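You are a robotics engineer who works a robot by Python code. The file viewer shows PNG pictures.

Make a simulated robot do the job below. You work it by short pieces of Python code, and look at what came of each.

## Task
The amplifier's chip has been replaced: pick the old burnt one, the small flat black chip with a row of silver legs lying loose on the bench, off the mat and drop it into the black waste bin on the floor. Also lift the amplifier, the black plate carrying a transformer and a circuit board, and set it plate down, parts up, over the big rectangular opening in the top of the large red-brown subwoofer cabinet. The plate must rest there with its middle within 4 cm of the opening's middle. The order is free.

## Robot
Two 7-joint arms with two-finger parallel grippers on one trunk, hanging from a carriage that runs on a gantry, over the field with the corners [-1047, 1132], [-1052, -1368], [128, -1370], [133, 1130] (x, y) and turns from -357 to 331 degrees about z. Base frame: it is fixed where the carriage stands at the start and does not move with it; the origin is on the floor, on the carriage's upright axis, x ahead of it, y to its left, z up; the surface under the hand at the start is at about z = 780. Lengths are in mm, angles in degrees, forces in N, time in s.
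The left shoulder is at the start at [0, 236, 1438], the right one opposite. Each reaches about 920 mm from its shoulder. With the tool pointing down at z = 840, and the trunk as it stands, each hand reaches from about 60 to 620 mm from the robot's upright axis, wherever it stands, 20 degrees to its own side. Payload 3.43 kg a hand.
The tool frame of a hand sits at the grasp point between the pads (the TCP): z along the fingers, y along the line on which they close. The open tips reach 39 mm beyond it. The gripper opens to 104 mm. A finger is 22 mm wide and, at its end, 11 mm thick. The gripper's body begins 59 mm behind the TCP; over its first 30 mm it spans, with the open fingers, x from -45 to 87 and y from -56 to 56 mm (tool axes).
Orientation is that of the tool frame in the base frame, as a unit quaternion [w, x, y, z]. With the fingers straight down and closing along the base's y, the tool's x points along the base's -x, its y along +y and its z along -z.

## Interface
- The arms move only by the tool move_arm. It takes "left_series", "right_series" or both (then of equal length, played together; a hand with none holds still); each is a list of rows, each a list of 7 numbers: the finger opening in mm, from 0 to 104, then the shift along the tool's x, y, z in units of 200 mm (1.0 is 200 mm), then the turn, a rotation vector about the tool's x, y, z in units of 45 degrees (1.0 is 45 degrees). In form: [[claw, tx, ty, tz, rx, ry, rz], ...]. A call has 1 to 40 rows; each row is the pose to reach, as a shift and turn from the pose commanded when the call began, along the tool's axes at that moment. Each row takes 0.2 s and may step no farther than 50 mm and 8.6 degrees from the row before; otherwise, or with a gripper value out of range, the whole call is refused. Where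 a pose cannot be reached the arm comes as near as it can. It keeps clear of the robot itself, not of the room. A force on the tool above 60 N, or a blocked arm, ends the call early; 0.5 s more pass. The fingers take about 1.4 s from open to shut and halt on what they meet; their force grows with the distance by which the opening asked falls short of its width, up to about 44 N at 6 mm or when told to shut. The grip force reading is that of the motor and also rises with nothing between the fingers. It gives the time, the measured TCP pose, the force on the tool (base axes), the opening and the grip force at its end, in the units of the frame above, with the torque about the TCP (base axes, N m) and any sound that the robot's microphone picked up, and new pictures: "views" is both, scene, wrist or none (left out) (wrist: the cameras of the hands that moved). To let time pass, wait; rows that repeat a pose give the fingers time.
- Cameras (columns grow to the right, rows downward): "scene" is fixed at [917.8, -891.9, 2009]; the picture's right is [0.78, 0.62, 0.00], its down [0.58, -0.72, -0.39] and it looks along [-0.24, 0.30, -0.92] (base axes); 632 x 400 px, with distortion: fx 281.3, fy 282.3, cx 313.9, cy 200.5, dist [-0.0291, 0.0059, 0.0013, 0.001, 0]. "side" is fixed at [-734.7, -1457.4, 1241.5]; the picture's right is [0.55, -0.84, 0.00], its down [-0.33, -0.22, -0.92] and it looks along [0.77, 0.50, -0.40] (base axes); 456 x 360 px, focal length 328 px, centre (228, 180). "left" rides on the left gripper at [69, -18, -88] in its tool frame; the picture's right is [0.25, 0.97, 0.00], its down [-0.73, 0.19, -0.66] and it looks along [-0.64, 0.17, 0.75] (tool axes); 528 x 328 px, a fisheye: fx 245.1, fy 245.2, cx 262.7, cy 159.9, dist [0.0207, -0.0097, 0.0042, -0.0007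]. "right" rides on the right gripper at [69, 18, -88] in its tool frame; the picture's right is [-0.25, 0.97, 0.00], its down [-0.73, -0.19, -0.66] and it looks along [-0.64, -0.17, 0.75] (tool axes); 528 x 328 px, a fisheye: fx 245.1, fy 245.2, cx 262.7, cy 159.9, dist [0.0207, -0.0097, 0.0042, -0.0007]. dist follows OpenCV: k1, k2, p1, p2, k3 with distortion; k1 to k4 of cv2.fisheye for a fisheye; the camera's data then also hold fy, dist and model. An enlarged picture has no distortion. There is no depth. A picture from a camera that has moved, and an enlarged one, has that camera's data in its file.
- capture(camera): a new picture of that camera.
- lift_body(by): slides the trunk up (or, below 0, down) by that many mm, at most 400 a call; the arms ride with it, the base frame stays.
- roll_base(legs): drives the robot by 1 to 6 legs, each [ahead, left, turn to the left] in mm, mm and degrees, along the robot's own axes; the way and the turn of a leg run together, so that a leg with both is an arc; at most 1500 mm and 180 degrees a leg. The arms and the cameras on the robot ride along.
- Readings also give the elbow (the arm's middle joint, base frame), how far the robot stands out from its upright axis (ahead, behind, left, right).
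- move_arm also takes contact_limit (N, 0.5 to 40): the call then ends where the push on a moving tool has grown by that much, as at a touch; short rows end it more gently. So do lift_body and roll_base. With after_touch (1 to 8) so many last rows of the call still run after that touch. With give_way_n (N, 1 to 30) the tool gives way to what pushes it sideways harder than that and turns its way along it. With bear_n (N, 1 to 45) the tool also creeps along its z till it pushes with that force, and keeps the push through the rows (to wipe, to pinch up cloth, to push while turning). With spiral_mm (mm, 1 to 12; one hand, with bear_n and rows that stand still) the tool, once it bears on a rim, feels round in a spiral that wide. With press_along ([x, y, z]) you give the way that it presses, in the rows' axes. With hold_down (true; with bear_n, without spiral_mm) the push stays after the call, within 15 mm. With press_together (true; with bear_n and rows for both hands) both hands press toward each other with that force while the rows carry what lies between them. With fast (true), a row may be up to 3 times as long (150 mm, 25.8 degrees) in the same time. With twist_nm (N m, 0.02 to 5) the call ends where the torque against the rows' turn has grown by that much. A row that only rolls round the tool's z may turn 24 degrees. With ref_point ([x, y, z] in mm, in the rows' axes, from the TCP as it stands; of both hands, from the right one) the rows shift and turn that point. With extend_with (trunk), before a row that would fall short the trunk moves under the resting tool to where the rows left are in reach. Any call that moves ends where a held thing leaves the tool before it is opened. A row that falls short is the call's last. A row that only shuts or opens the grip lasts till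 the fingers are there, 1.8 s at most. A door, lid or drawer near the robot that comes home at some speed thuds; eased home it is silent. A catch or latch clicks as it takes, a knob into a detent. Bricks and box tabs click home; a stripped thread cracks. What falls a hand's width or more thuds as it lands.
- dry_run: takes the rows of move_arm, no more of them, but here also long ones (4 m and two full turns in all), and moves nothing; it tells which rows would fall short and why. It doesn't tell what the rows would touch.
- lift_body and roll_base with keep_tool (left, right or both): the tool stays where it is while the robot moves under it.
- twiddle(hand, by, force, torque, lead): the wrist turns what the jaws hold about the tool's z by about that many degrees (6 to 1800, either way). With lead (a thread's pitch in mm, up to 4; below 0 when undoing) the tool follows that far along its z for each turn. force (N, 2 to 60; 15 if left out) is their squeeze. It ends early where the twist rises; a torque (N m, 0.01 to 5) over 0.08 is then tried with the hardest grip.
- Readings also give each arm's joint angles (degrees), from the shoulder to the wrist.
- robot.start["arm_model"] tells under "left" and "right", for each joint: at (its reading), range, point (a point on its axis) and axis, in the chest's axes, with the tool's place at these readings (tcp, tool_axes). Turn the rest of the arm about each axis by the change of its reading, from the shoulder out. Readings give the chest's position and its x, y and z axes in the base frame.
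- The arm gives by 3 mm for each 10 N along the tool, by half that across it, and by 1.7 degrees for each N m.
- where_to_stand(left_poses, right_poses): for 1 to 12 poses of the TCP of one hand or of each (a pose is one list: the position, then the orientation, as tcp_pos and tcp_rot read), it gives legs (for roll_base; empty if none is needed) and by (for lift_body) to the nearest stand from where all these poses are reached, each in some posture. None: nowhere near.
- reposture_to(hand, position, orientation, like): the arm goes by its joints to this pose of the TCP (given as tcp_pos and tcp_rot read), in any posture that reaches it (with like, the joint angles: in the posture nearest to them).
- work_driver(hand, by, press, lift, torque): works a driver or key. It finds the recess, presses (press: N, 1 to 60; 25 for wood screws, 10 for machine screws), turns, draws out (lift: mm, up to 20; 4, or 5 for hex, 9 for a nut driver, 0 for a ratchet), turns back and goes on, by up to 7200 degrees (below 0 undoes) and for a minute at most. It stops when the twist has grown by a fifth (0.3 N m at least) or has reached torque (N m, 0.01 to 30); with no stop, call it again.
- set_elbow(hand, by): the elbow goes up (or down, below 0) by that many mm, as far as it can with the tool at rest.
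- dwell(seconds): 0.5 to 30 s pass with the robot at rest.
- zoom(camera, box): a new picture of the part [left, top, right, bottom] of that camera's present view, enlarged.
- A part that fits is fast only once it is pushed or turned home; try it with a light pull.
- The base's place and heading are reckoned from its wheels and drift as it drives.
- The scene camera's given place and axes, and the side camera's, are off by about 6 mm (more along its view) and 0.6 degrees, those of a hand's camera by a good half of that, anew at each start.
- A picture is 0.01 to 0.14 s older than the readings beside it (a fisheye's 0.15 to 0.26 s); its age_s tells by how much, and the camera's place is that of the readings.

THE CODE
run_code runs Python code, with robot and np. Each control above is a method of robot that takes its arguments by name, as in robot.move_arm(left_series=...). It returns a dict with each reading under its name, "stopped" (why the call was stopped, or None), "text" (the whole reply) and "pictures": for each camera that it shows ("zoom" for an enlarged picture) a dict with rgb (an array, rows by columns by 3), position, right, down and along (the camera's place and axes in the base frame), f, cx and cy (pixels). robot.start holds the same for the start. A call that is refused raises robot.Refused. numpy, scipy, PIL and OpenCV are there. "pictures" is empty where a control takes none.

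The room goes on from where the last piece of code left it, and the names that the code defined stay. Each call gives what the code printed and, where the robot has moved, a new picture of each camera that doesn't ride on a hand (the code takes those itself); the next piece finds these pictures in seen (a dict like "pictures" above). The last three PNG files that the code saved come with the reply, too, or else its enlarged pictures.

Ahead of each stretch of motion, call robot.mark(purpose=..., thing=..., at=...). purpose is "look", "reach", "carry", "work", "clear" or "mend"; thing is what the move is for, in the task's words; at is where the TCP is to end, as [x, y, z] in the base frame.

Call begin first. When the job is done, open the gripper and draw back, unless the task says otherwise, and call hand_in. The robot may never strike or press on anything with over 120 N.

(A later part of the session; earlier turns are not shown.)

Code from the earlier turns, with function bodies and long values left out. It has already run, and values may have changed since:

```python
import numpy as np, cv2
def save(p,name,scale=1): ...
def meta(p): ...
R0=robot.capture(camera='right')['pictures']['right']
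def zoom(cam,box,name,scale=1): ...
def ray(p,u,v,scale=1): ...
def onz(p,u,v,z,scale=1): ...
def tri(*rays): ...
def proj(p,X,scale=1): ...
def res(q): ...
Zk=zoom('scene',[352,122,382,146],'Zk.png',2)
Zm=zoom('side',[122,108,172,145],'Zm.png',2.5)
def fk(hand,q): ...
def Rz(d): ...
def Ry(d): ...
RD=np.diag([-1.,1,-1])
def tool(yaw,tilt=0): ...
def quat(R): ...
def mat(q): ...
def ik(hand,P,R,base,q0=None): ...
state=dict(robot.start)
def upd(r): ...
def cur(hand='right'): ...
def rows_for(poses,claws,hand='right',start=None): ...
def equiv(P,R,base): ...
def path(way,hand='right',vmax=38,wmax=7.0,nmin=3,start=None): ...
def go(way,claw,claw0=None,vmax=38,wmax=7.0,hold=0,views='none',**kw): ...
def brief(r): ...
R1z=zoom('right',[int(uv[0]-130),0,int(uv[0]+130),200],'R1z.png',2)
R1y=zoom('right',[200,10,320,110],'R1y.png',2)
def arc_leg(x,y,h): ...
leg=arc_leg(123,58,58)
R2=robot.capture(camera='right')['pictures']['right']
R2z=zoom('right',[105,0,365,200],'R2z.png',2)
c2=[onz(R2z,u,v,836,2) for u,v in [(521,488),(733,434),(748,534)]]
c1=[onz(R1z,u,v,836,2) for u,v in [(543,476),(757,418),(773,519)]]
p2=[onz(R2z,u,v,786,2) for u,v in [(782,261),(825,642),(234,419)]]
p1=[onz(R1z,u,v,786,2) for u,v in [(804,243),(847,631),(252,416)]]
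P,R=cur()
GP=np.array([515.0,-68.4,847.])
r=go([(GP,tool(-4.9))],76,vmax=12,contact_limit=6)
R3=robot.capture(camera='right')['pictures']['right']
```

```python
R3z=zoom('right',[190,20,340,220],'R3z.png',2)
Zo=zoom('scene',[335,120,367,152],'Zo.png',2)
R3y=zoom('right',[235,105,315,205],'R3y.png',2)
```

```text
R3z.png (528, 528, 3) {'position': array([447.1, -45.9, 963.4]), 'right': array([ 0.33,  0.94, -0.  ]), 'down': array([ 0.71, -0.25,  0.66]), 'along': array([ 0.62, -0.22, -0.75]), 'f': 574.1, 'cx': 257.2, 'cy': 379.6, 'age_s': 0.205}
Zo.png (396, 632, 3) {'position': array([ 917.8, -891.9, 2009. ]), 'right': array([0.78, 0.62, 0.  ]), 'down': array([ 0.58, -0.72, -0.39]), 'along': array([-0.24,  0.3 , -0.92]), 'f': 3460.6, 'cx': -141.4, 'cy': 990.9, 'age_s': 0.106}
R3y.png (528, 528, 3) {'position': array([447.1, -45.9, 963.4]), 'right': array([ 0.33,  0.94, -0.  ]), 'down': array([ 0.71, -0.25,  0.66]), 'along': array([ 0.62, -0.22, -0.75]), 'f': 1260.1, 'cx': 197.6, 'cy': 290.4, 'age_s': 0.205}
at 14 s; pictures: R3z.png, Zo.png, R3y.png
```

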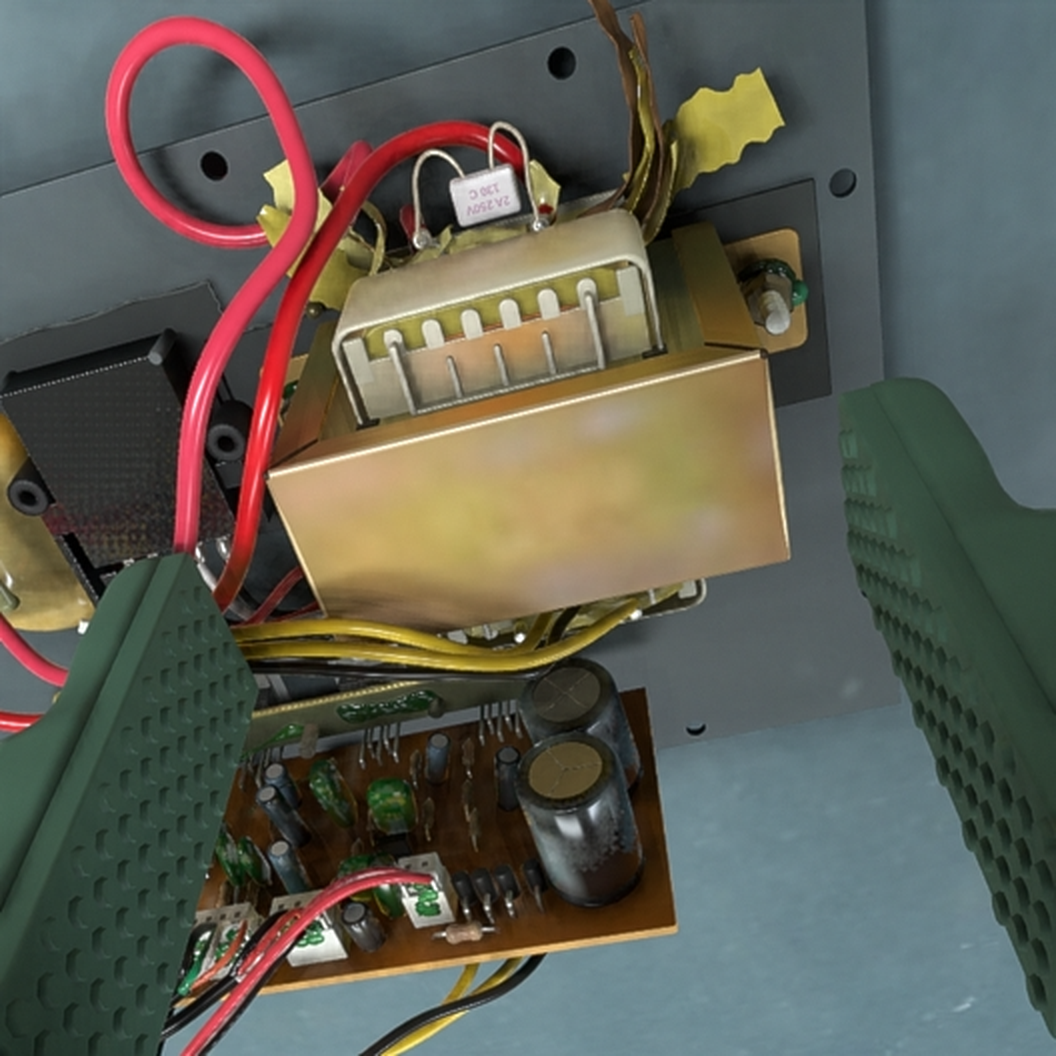

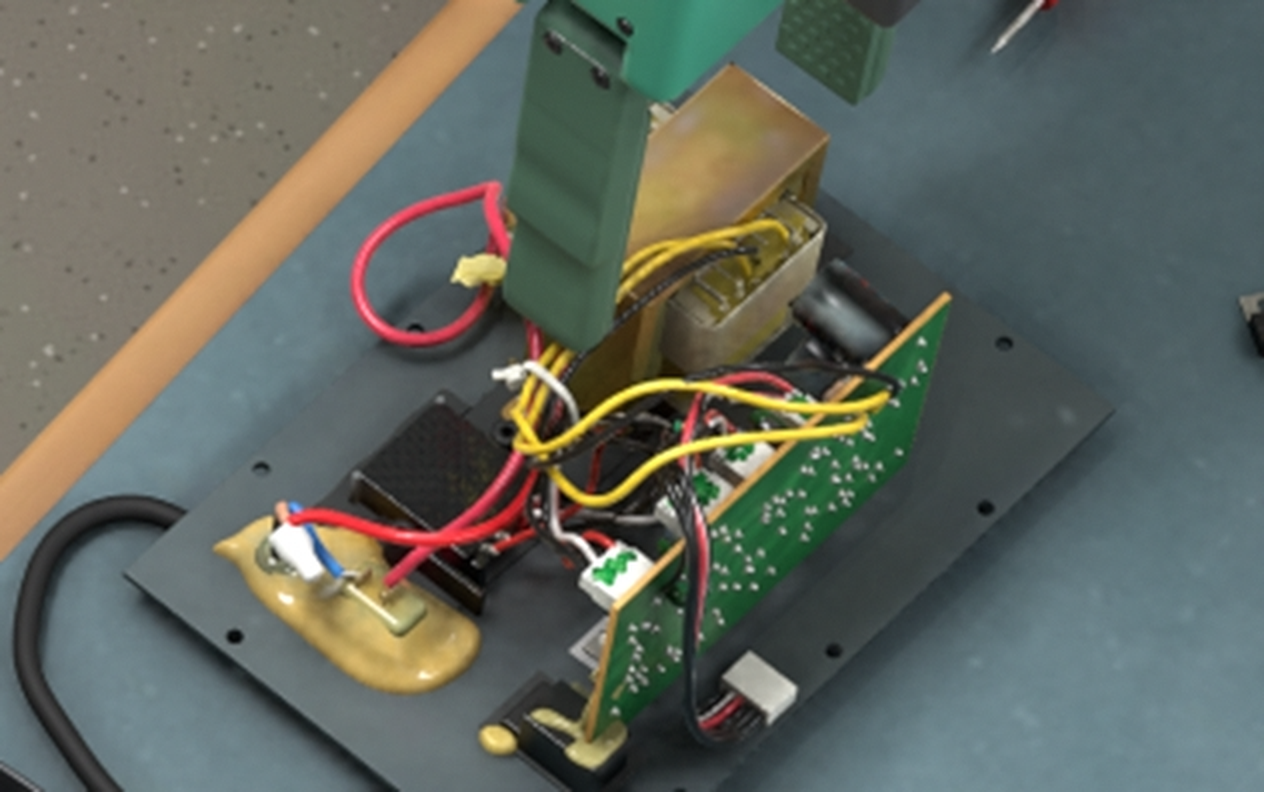

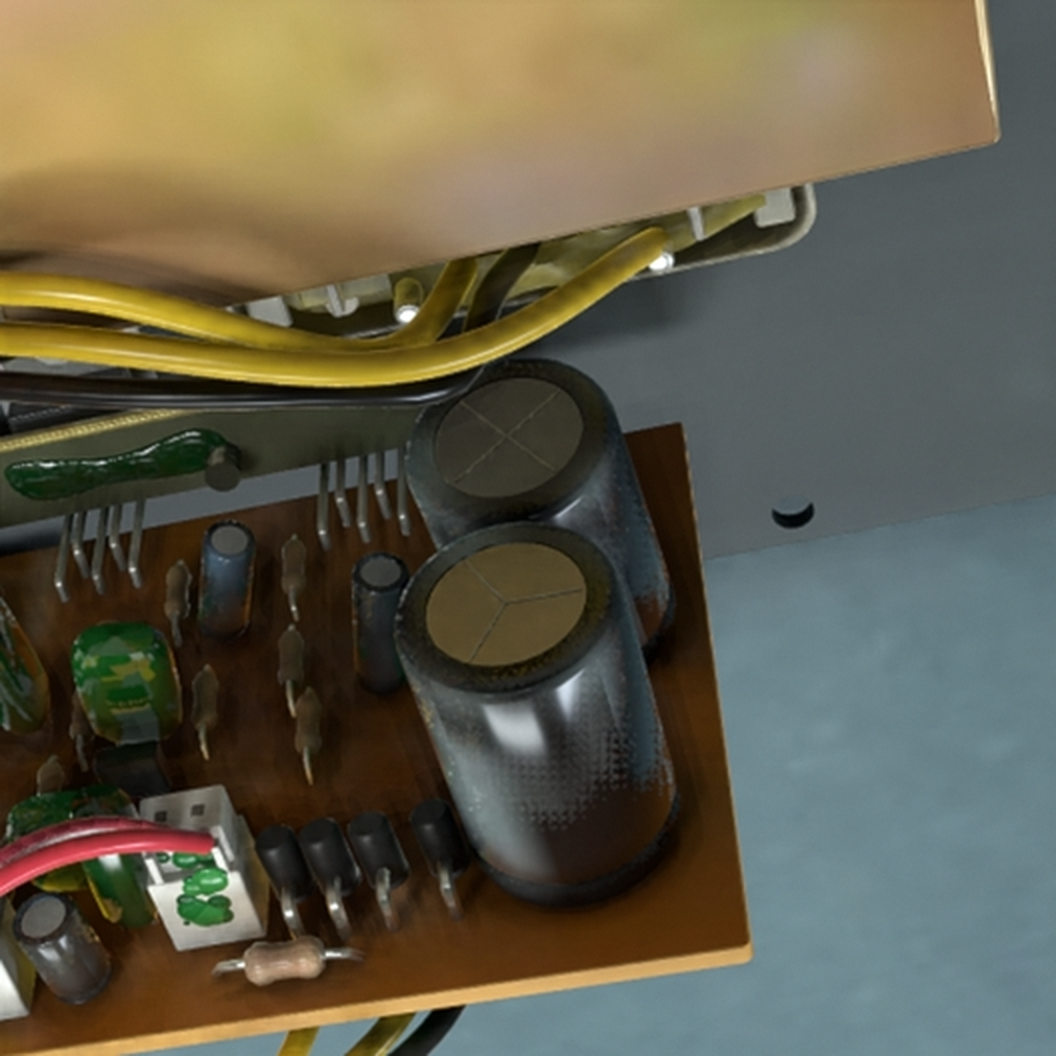

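```python
print('plate now',[onz(Zo,u,v,785,2) for u,v in [(1113,411),(124,574)]])
c3=[onz(R3z,u,v,836,2) for u,v in [(267,474),(765,349),(790,557)]]; print(c3,(c3[0]+c3[2])/2)
DR=np.array([2.2,-2.1,0])   # present frame minus start frame, near the amplifier
def sh(rr,d): return rr[0]+d,rr[1]
CC=np.array([516.3,-68.3,836])
def amp(X): return Rz(4.9)@(X-CC)
def T3(nm,*obs):
    rs=[]
    for p,u,v,s in obs:
        rr=ray(p,u,v,s)
        if not any(p is x for x in (R3z,R3y,R2z,R3,R2)): rr=sh(rr,DR)
        rs.append(rr)
    X,e=tri(*rs); print(nm,amp(X),np.round(e,1)); return X
T3('core -x-y',(R3z,267,474,2),(Zk,41,257,2),(R1y,240,592,2))
T3('core -x+y',(R3z,765,349,2),(Zk,266,47,2),(R1y,773,444,2))
T3('core +x+y',(R3z,790,557,2),(Zk,388,136,2),(R1y,815,694,2))
T3('bobbin +x+y',(R3y,808,236,2),(Zk,381,247,2))
T3('bobbin -x+y',(R3z,640,257,2),(Zk,170,90,2),(R1y,645,347,2))
T3('bobbin -x-y',(R3z,337,340,2),(Zk,29,215,2),(R1y,314,437,2))
T3('cap1 face',(R3y,505,603,2),(Zm,548,222,2.5))
T3('cap2 face',(R3y,506,434,2),(R1y,580,905,2))
T3('cap1 face b',(R3y,505,603,2),(R1y,571,971,2))
T3('pcb top',(R3y,751,958,2),(Zk,533,333,2))
T3('yellow end',(R3y,660,238,2),(Zk,340,262,2))
T3('fuse',(R3z,485,196,2),(R1y,476,297,2))
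T3('stud',(R3z,777,322,2),(R1y,812,448,2))
T3('pink loop',(R3z,190,30,2),(R1y,150,110,2))
for z in (836,839): print([amp(onz(Zk,u,v,z,2)+DR) for u,v in [(310,245),(260,255),(200,272),(160,285),(100,340),(40,420)]])
for z in (836,839): print([amp(onz(R3z,u,v,z,2)) for u,v in [(600,630),(520,660),(440,660),(340,650),(260,650)]])
```

```text
plate now [array([600.34, -21.21, 785.  ]), array([ 461.37, -185.02,  785.  ])]
[array([499.13, -96.23, 836.  ]), array([503.99, -36.28, 836.  ]), array([531.74, -38.58, 836.  ])] [515.43 -67.4  836.  ]
core -x-y [-13.89 -29.37   0.31] [0.9 0.8 0.7]
core -x+y [-14.19  30.3   -0.16] [0.9 0.1 1. ]
core +x+y [12.93 30.15  0.59] [0.8 0.4 0.8]
bobbin +x+y [22.88 18.92 -9.21] [0.5 0.5]
bobbin -x+y [-24.31  18.96  -9.95] [0.7 0.1 0.8]
bobbin -x-y [-24.57 -17.91  -8.96] [0.5 0.4 0.6]
cap1 face [35.84 -3.76  4.06] [1.4 1.4]
cap2 face [ 42.01  -4.79 -19.49] [0.2 0.2]
cap1 face b [41.   -5.6   0.16] [0.5 0.5]
pcb top [61.65  5.92 16.26] [0.8 0.8]
yellow end [20.17 10.23 -7.82] [0.1 0.1]
fuse [-26.32  -0.17 -47.01] [0.5 0.5]
stud [ -2.24  36.44 -36.31] [0.7 0.7]
pink loop [-53.78 -34.67 -59.53] [0.3 0.3]
[array([17.36,  4.25,  0.  ]), array([12.64, -3.04,  0.  ]), array([  7.63, -12.55,   0.  ]), array([  4.51, -19.14,   0.  ]), array([  4.51, -34.41,   0.  ]), array([  7.77, -53.36,   0.  ])]
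[array([18.53,  2.23,  3.  ]), array([13.81, -5.05,  3.  ]), array([  8.82, -14.53,   3.  ]), array([  5.71, -21.1 ,   3.  ]), array([  5.71, -36.34,   3.  ]), array([  8.96, -55.24,   3.  ])]
[array([17.83,  5.12,  0.  ]), array([19.97, -6.52,  0.  ]), array([ 17.22, -17.15,   0.  ]), array([ 12.19, -29.85,   0.  ]), array([  9.46, -40.41,   0.  ])]
[array([15.74,  5.39,  3.  ]), array([17.83, -5.98,  3.  ]), array([ 15.14, -16.36,   3.  ]), array([ 10.23, -28.76,   3.  ]), array([  7.57, -39.07,   3.  ])]
at 14 s; pictures: none, as the robot has not moved
```

```python
CC=np.array([515.6,-67.6,836])
def A2B(x,y,z): return CC+Rz(-4.9)@np.array([x,y,z],float)
def onplane(p,u,v,axis,val,s=2):
    o,d=ray(p,u,v,s); o=amp(o); d=Rz(4.9)@d; return o+d*(val-o[axis])/d[axis]
print('cover at core',onplane(R3z,663,345,0,-13.6),onplane(R3z,360,420,0,-13.6),'core corners',onplane(R3z,765,349,0,-13.6),onplane(R3z,267,474,0,-13.6))
print('strap bottom',onplane(R3z,712,224,0,-13.6),onplane(R3z,673,230,0,-13.6))
T3('brown tip',(R3z,640,17,2),(R1y,641,95,2)); T3('brown tip2',(R1y,561,36,2),(Zm,236,440,2.5)); T3('yellow tape',(R1y,795,185,2),(R3z,772,100,2))
P,R=cur()
for s in (-1,1):
    for x in (-11,11):
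        print(s,x,proj(R3z,P+R@np.array([x,s*75.8/2,39]),2))
W1=A2B(0,8,39+22); W2=A2B(0,32,39+22)
print(robot.dry_run(right_series=rows_for([(W1,tool(5)),(W2,tool(85.1)),(A2B(0,32,-5),tool(85.1))],40))['text'])
robot.mark(purpose='mend',thing='amplifier',at=list(W2))
r=go([(W1,tool(0)),(W2,tool(85.1))],38,claw0=76,hold=1)
R4=robot.capture(camera='right')['pictures']['right']; save(R4,'R4.png',2)
R4z=zoom('right',[190,40,340,220],'R4z.png',2)
```

```text
cover at core [-13.6   19.46  -9.61] [-13.6  -19.21  -9.91] core corners [-13.6   30.38  -1.46] [-13.6  -30.23  -0.83]
strap bottom [-13.6   30.26 -47.49] [-13.6   24.8  -49.36]
brown tip [-42.31  23.52 -36.53] [1. 1.]
brown tip2 [-48.79  15.35 -37.8 ] [0.3 0.3]
yellow tape [-29.22  38.46 -37.76] [0.7 0.7]
-1 -11 [[270.25 656.9 ]]
-1 11 [[201.65 517.64]]
1 -11 [[834.15 533.05]]
1 11 [[819.97 367.2 ]]
every row is in reach
rows 16 stopped None
t 18.2 tcp [517.7 -35.2 899.5] yaw 85.38 z-axis [ 0. -0. -1.] F [0.8, 0.3, -0.1] T [0.0, 0.07, 0.02] w 37.4 gf 0.1
  q [50.9, -35.9, -7.8, 131.5, 146.2, 106.3, 69.2] base [122.5, 59.2, 59.2] chest [122.4, 58.2, 1438.7] left [292.3, 696.0, 1191.4]
  extra {"right joints allow a turn about the tool's z of": [100.0, -240.0]}
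R4z.png (528, 528, 3) {'position': array([ 492.1, -101.2,  986.1]), 'right': array([-0.94,  0.33, -0.  ]), 'down': array([0.25, 0.71, 0.66]), 'along': array([ 0.22,  0.62, -0.75]), 'f': 654.4, 'cx': 256.5, 'cy': 358.8, 'age_s': 0.212}
at 18 s; pictures: scene, side, R4.png, R4z.png
```

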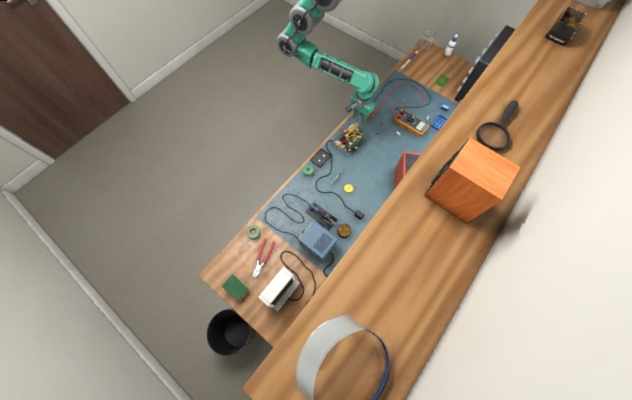

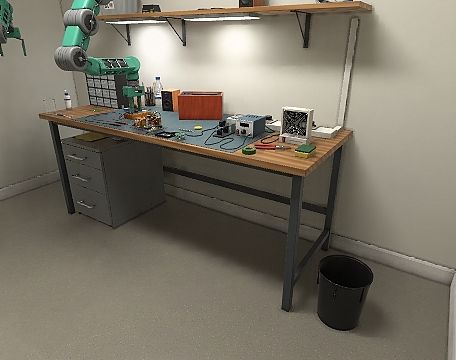

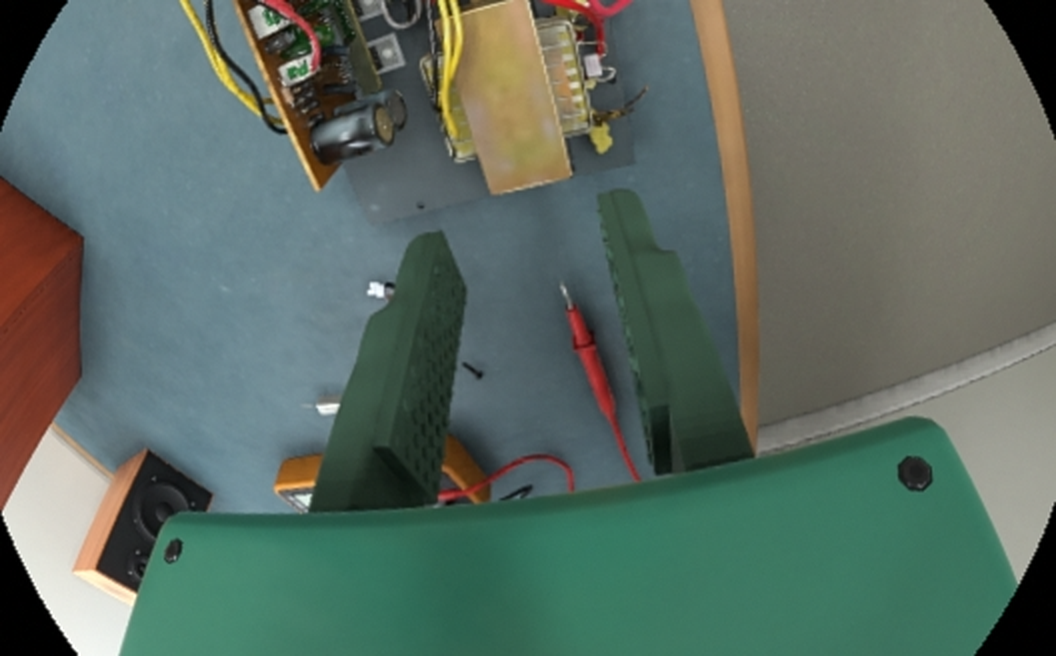

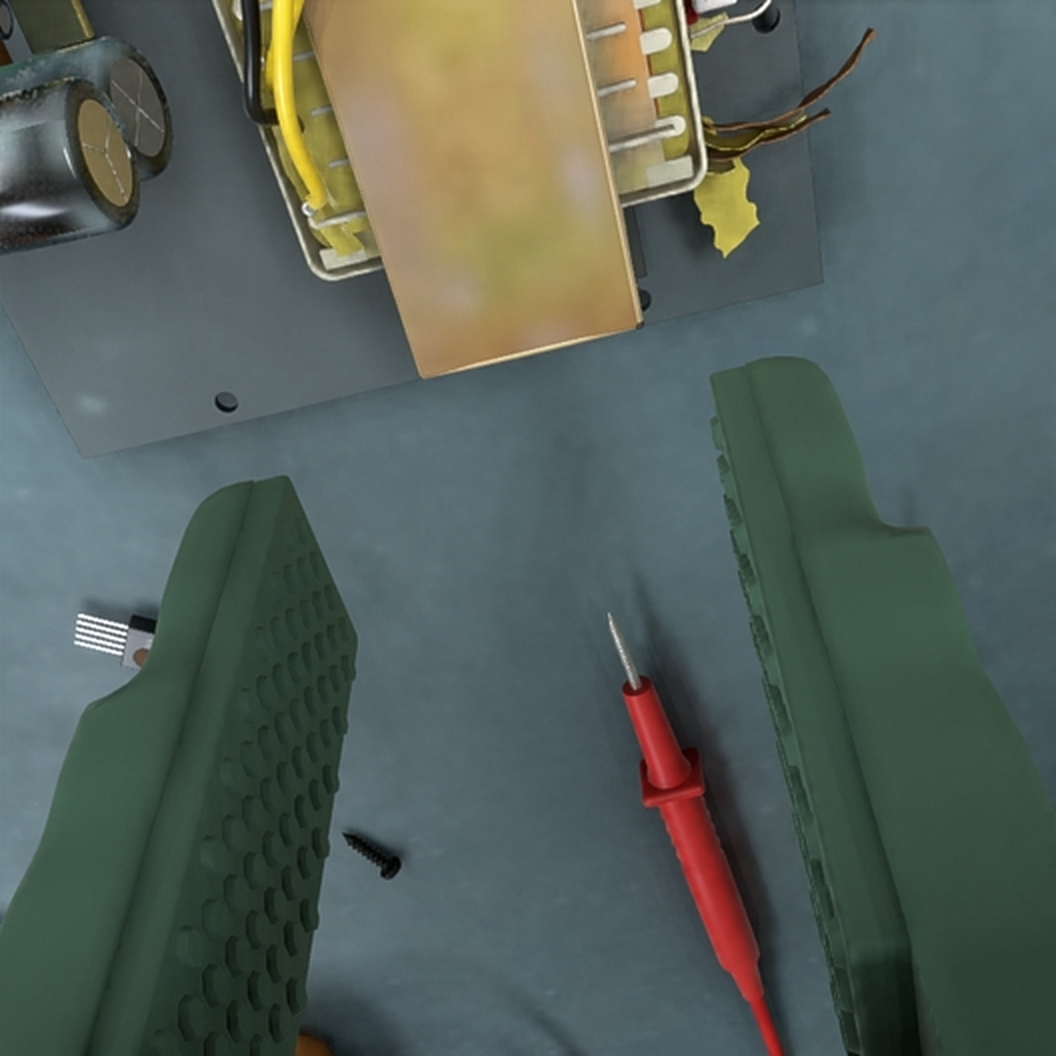

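```python
print('core',onplane(R4z,422,377,2,0),onplane(R4z,643,324,2,0))
print('cover',onplane(R4z,335,281,2,-9.3),onplane(R4z,382,269,2,-9.3),onplane(R4z,624,208,2,-9.3),onplane(R4z,690,190,2,-9.3),onplane(R4z,705,150,2,-9.3),onplane(R4z,295,240,2,-9.3))
P,R=cur(); zt=P[2]-39-836
print('tcp',amp(P),'tips',[onplane(R4z,u,v,2,zt) for u,v in [(288,476),(357,640),(711,376)]])
print('plate',onplane(R4z,83,458,2,-50),onplane(R4z,823,281,2,-50))
T3('core+x+y',(R4z,422,377,2),(R3z,790,557,2))
print('tape',onplane(R4z,725,256,2,-37),onplane(R4z,695,195,2,-37),onplane(R4z,828,112,2,-36))
o,d=ray(R4z,106,153,2); print('cap1',onplane(R4z,106,153,2,3),onplane(R4z,138,106,2,-19))
```

```text
core [ 9.35 33.92  0.  ] [-18.47  33.93  -0.  ]
cover [17.93 23.09 -9.3 ] [11.75 23.09 -9.3 ] [-18.86  23.2   -9.3 ] [-26.91  23.07  -9.3 ] [-29.37  18.95  -9.3 ] [20.94 16.99 -9.3 ]
tcp [-0.68 32.46 63.5 ] tips [array([22.15, 30.17, 24.5 ]), array([22.19, 53.55, 24.5 ]), array([-24.58,  29.93,  24.5 ])]
plate [ 80.55  56.96 -50.  ] [-46.46  57.1  -50.  ]
core+x+y [10.77 29.87  4.44] [0.1 0.1]
tape [-31.4  43.8 -37. ] [-28.59  34.1  -37.  ] [-47.61  27.31 -36.  ]
cap1 [34.21 -1.09  3.  ] [ 36.16  -0.03 -19.  ]
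at 18 s; pictures: none, as the robot has not moved
```

```python
rr=robot.capture(camera='right'); print(rr['text'])
R5z=zoom('right',[190,40,340,220],'R5z.png',2)
def toolray(p,u,v,s=2):
    # ray in the tool frame from the nominal mount
    o,d=ray(p,u,v,s); Rc=np.array([p['right'],p['down'],p['along']]).T
    dc=Rc.T@d
    Rt=RD.T@np.array([R0['right'],R0['down'],R0['along']]).T
    return np.array([69,18,-88.]),Rt@dc
def tipx(p,u,v,x=11,s=2):
    o,d=toolray(p,u,v,s); return o+d*(x-o[0])/d[0]
print('76',tipx(R3z,195,555),tipx(R3z,257,690,-11),tipx(R3z,840,392))
print('38',tipx(R4z,288,476),tipx(R4z,357,640,-11),tipx(R4z,711,376))
print('88',tipx(R2z,913,543))
Zp=zoom('side',[115,85,165,125],'Zp.png',2)
Zq=zoom('scene',[340,105,380,145],'Zq.png',2)
```

```text
taken
R5z.png (528, 528, 3) {'position': array([ 492.1, -101.2,  986.1]), 'right': array([-0.94,  0.33, -0.  ]), 'down': array([0.25, 0.71, 0.66]), 'along': array([ 0.22,  0.62, -0.75]), 'f': 654.4, 'cx': 256.5, 'cy': 358.8, 'age_s': 0.212}
76 [ 11.   -35.73  28.24] [-11.   -37.82  30.91] [11.   38.6  30.34]
38 [ 11.   -19.91  23.21] [-11.   -20.64  25.04] [11.   21.46 23.32]
88 [11.   44.4  32.07]
Zp.png (360, 456, 3) {'position': array([ -734.7, -1457.4,  1241.5]), 'right': array([ 0.55, -0.84,  0.  ]), 'down': array([-0.33, -0.22, -0.92]), 'along': array([ 0.77,  0.5 , -0.4 ]), 'f': 2952.3, 'cx': 1020.0, 'cy': 855.0, 'age_s': 0.13}
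Zq.png (396, 632, 3) {'position': array([ 917.8, -891.9, 2009. ]), 'right': array([0.78, 0.62, 0.  ]), 'down': array([ 0.58, -0.72, -0.39]), 'along': array([-0.24,  0.3 , -0.92]), 'f': 2761.3, 'cx': -138.5, 'cy': 939.9, 'age_s': 0.113}
at 18 s; pictures: R5z.png, Zp.png, Zq.png
```

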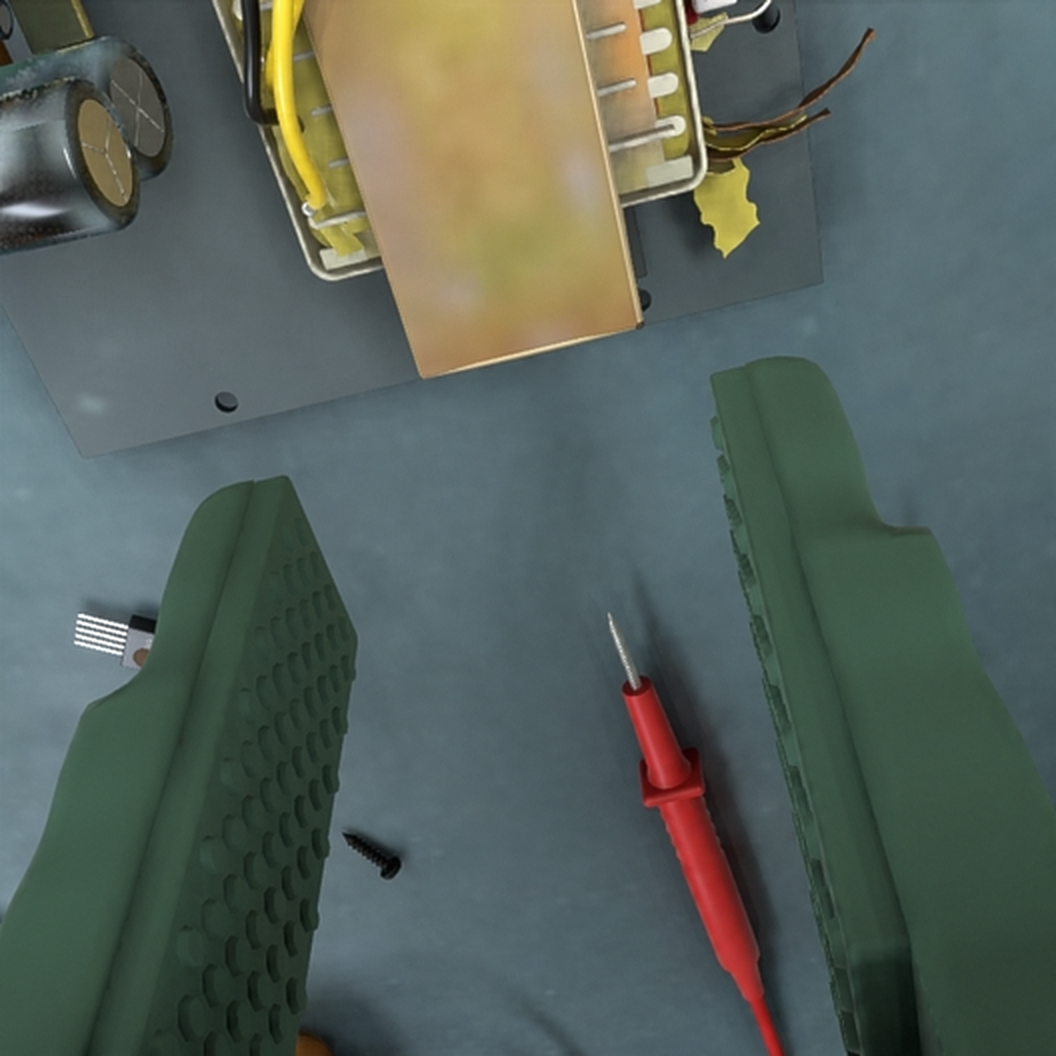

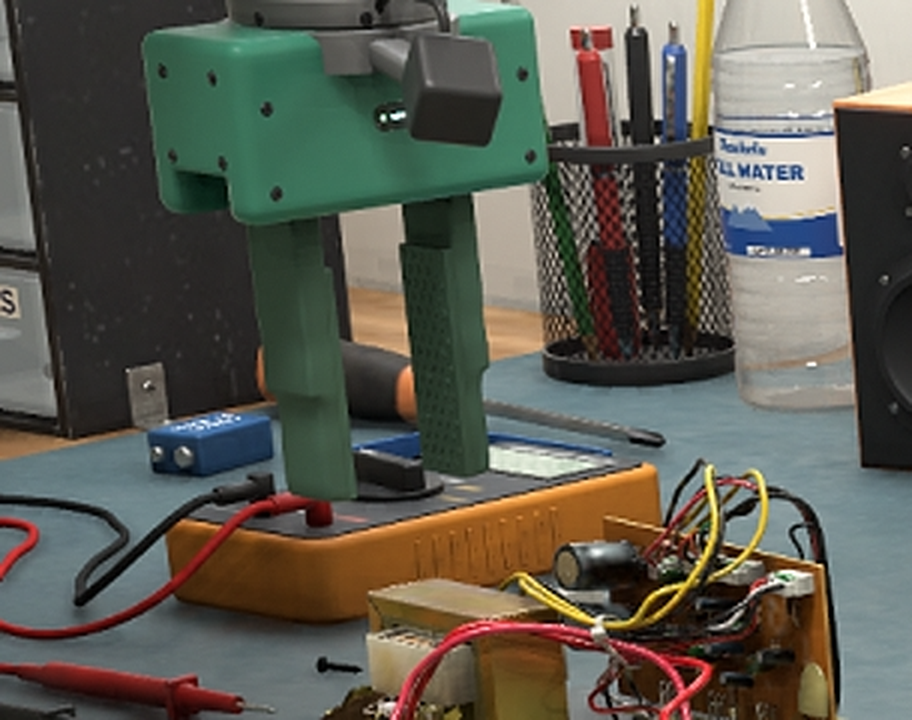

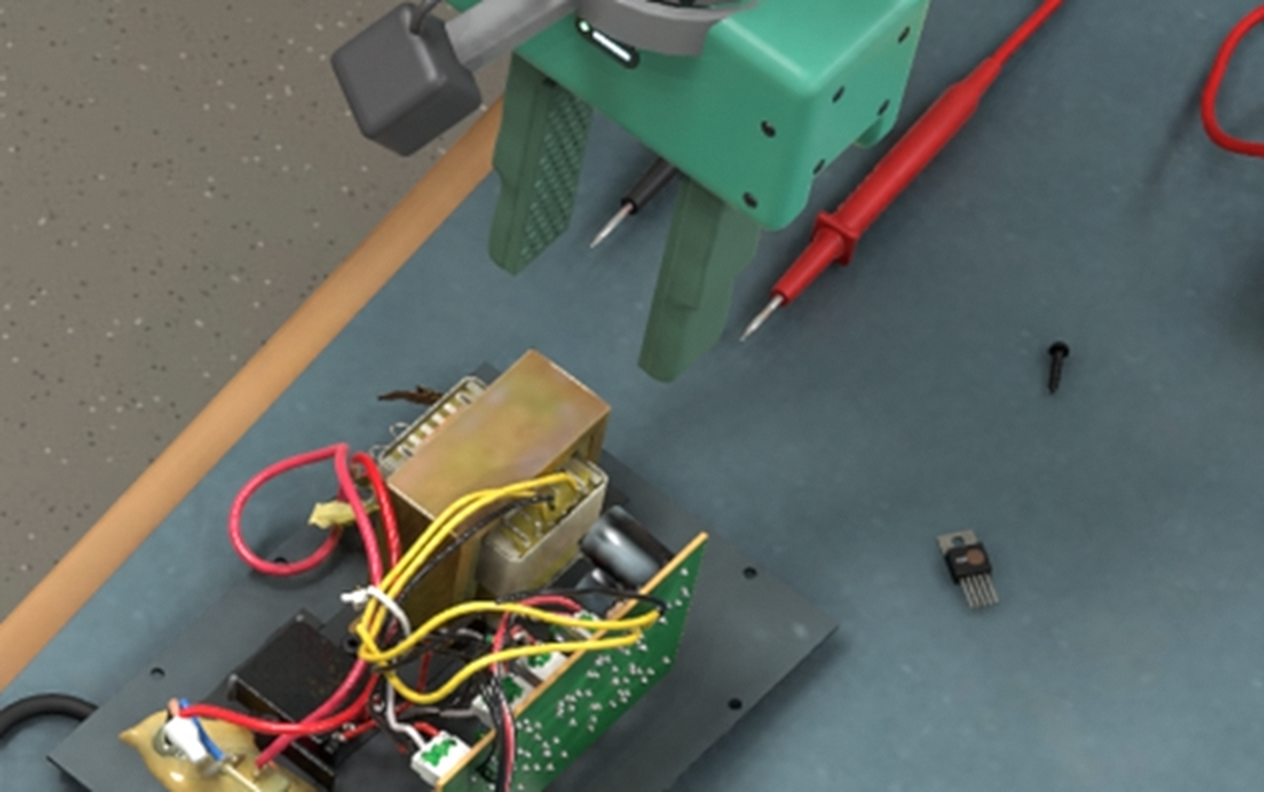

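```python
def TF(a,b):
    X,e=tri(ray(*a,2),ray(*b,2)); return X,np.round(e,1)
k1,e1=TF((Zq,531,349),(Zp,369,593)); k2,e2=TF((Zq,610,408),(Zp,443,578)); k3,e3=TF((Zq,388,485),(Zp,478,628))
print(k1,e1,k2,e2,k3,e3)
k0=(k2+k3)/2
def rel(X): return Rz(4.9)@(X-k0)
print(rel(k1),rel(k2),rel(k3))
for nm,a,b in [('-x finger near inner',(Zq,516,275),(Zp,355,496)),('+x finger near inner',(Zq,639,366),(Zp,464,476)),('+x finger near outer',(Zq,665,381),(Zp,488,469)),('-x finger near outer',(Zq,490,257),(Zp,332,501))]:
    X,e=TF(a,b); print(nm,X,rel(X),e)
print('104',tipx(R0,350,238),tipx(R0,706,157))
```

```text
[502.12 -34.91 835.24] [0.2 0.2] [529.34 -37.9  835.39] [0.5 0.5] [496.3  -89.66 831.69] [0.9 0.9]
[-13.13  27.85   1.7 ] [14.25 27.2   1.85] [-14.25 -27.2   -1.85]
-x finger near inner [496.38 -40.71 866.61] [-18.36  21.58  33.06] [0.3 0.3]
+x finger near inner [537.28 -44.25 866.16] [22.7  21.55 32.62] [0.2 0.2]
+x finger near outer [545.82 -45.33 867.29] [31.3  21.2  33.75] [0.3 0.3]
-x finger near outer [487.79 -40.1  866.49] [-26.96  21.46  32.95] [0.3 0.3]
104 [ 11.   -52.37  34.74] [11.   53.32 33.83]
at 18 s; pictures: none, as the robot has not moved
```

```python
P,R=cur()
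GP=P+Rz(-4.9)@np.array([-1.7,-1.5,-65])
robot.mark(purpose='reach',thing='amplifier',at=list(GP))
r=go([(GP+[0,0,45],tool(85.1)),(GP,tool(85.1))],38,vmax=10,contact_limit=5)
R6z=zoom('right',[190,80,340,260],'R6z.png',2)
Zr=zoom('side',[122,100,172,140],'Zr.png',2)
Zs=zoom('scene',[335,118,371,152],'Zs.png',2)
```

```text
rows 9 stopped stopped in row 9 (right hand): the force on the tool changed by as much as was asked; the commanded pose now lies on the row's line, as far along as the tool got
t 21.5 tcp [517.  -36.4 841.1] yaw 84.73 z-axis [-0.01  0.01 -1.  ] F [0.5, 0.7, 1.1] T [0.0, -0.01, 0.02] w 37.4 gf 0.0
  q [51.6, -32.6, -9.9, 122.6, 151.1, 96.5, 73.5] base [122.5, 59.2, 59.2] chest [122.4, 58.2, 1438.5] left [292.3, 696.1, 1191.3]
  extra {"right joints allow a turn about the tool's z of": [90.0, -240.0], 'stopped in row 9 (right hand)': "the force on the tool changed by as much as was asked; the commanded pose now lies on the row's line, as far along as the tool got"}
R6z.png (528, 528, 3) {'position': array([ 491.8, -102.9,  929.4]), 'right': array([-0.94,  0.34,  0.01]), 'down': array([0.26, 0.71, 0.66]), 'along': array([ 0.22,  0.62, -0.75]), 'f': 664.3, 'cx': 256.6, 'cy': 231.5, 'age_s': 0.209}
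Zr.png (360, 456, 3) {'position': array([ -734.7, -1457.4,  1241.5]), 'right': array([ 0.55, -0.84,  0.  ]), 'down': array([-0.33, -0.22, -0.92]), 'along': array([ 0.77,  0.5 , -0.4 ]), 'f': 2952.3, 'cx': 957.0, 'cy': 720.0, 'age_s': 0.128}
Zs.png (396, 632, 3) {'position': array([ 917.8, -891.9, 2009. ]), 'right': array([0.78, 0.62, 0.  ]), 'down': array([ 0.58, -0.72, -0.39]), 'along': array([-0.24,  0.3 , -0.92]), 'f': 3256.6, 'cx': -137.8, 'cy': 955.9, 'age_s': 0.11}
at 22 s; pictures: scene, side, R6z.png, Zr.png, Zs.png
```

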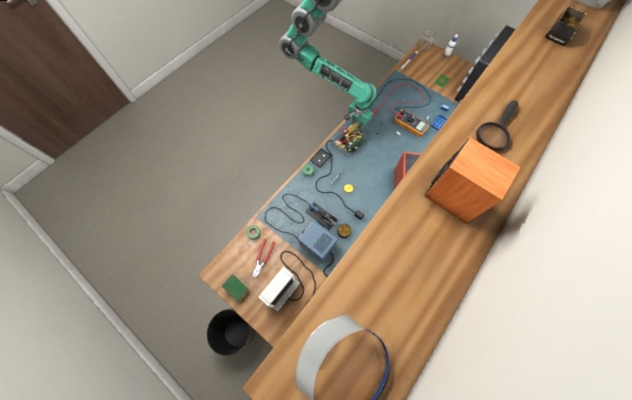

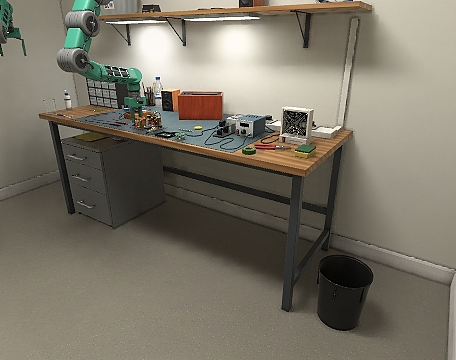

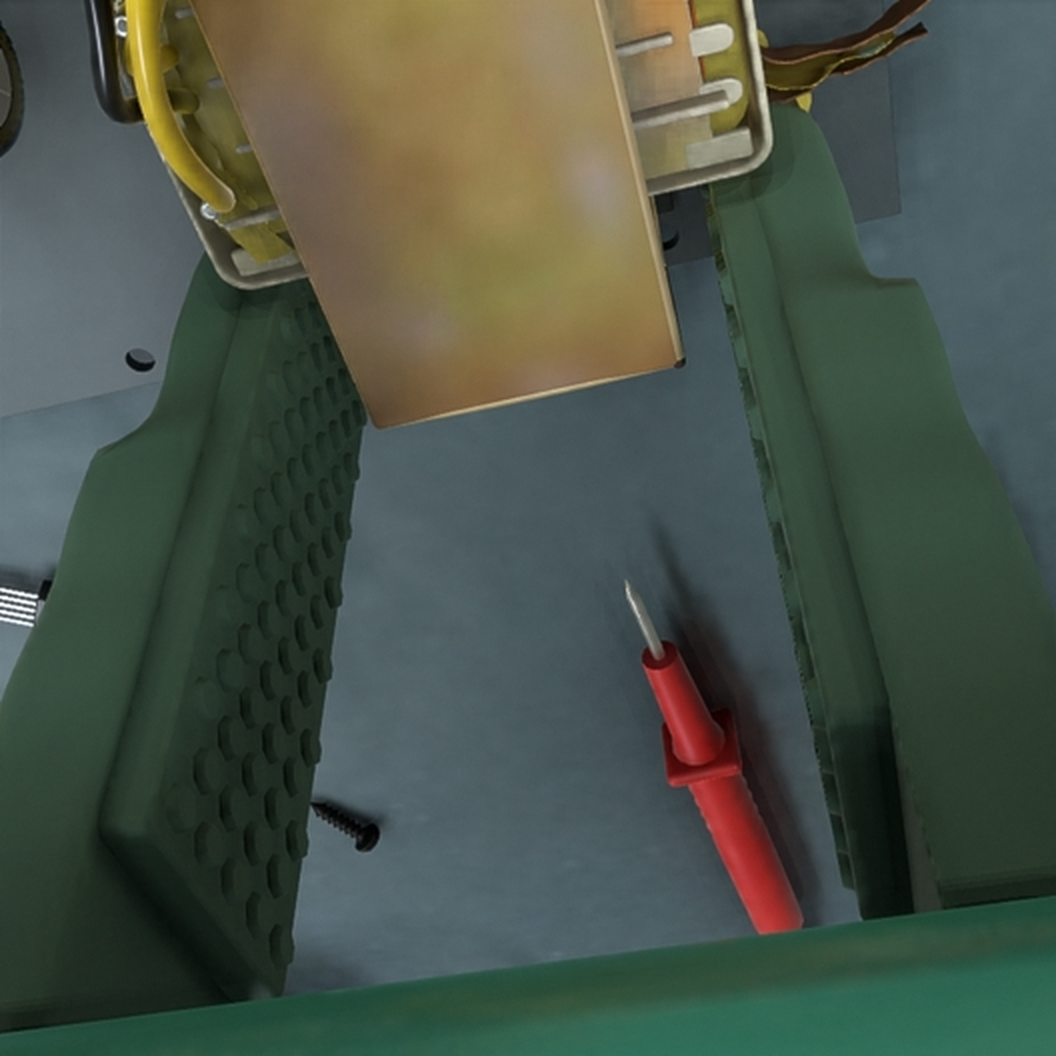

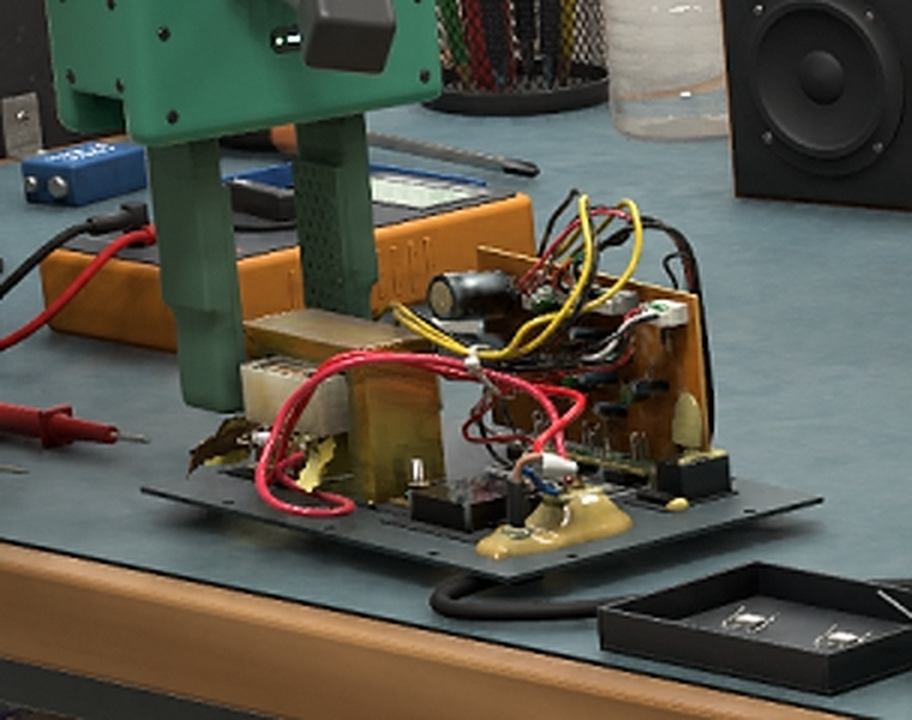

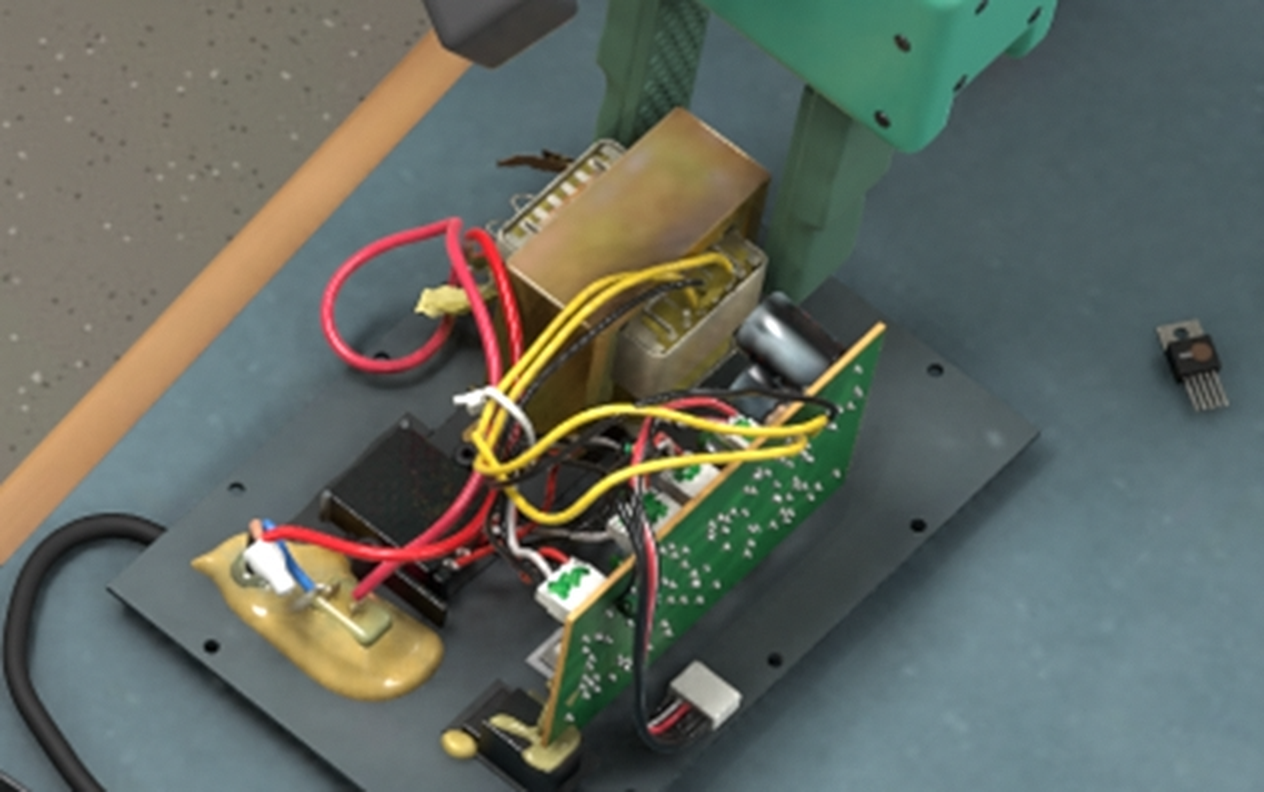

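```python
robot.mark(purpose='reach',thing='amplifier',at=list(cur()[0]))
r=upd(robot.move_arm(right_series=[[0,0,0,0,0,0,0]])); brief(r)
R7z=zoom('right',[190,80,340,260],'R7z.png',2)
R7=robot.capture(camera='right')['pictures']['right']; save(R7,'R7.png',2)
Pg,Rg=cur()
```

```text
t 22.7 tcp [515.3 -36.8 840.6] yaw 84.73 z-axis [-0.    0.01 -1.  ] F [-0.7, -0.9, -1.3] T [-0.04, -0.04, -0.01] w 27.2 gf 44.2
  q [51.6, -32.8, -10.0, 122.8, 151.3, 96.1, 73.6] base [122.4, 59.2, 59.2] chest [122.2, 58.1, 1438.6] left [292.1, 695.9, 1191.3]
  extra {'left_mean force': [0.26, 0.01, -0.24], 'right_mean force': [-0.4, -0.23, 0.27], "right joints allow a turn about the tool's z of": [90.0, -240.0]}
R7z.png (528, 528, 3) {'position': array([ 489.9, -102.9,  927.1]), 'right': array([-0.94,  0.34,  0.01]), 'down': array([0.26, 0.7 , 0.66]), 'along': array([ 0.22,  0.62, -0.75]), 'f': 664.3, 'cx': 256.6, 'cy': 231.5, 'age_s': 0.208}
at 23 s; pictures: scene, side, R7z.png, R7.png
```

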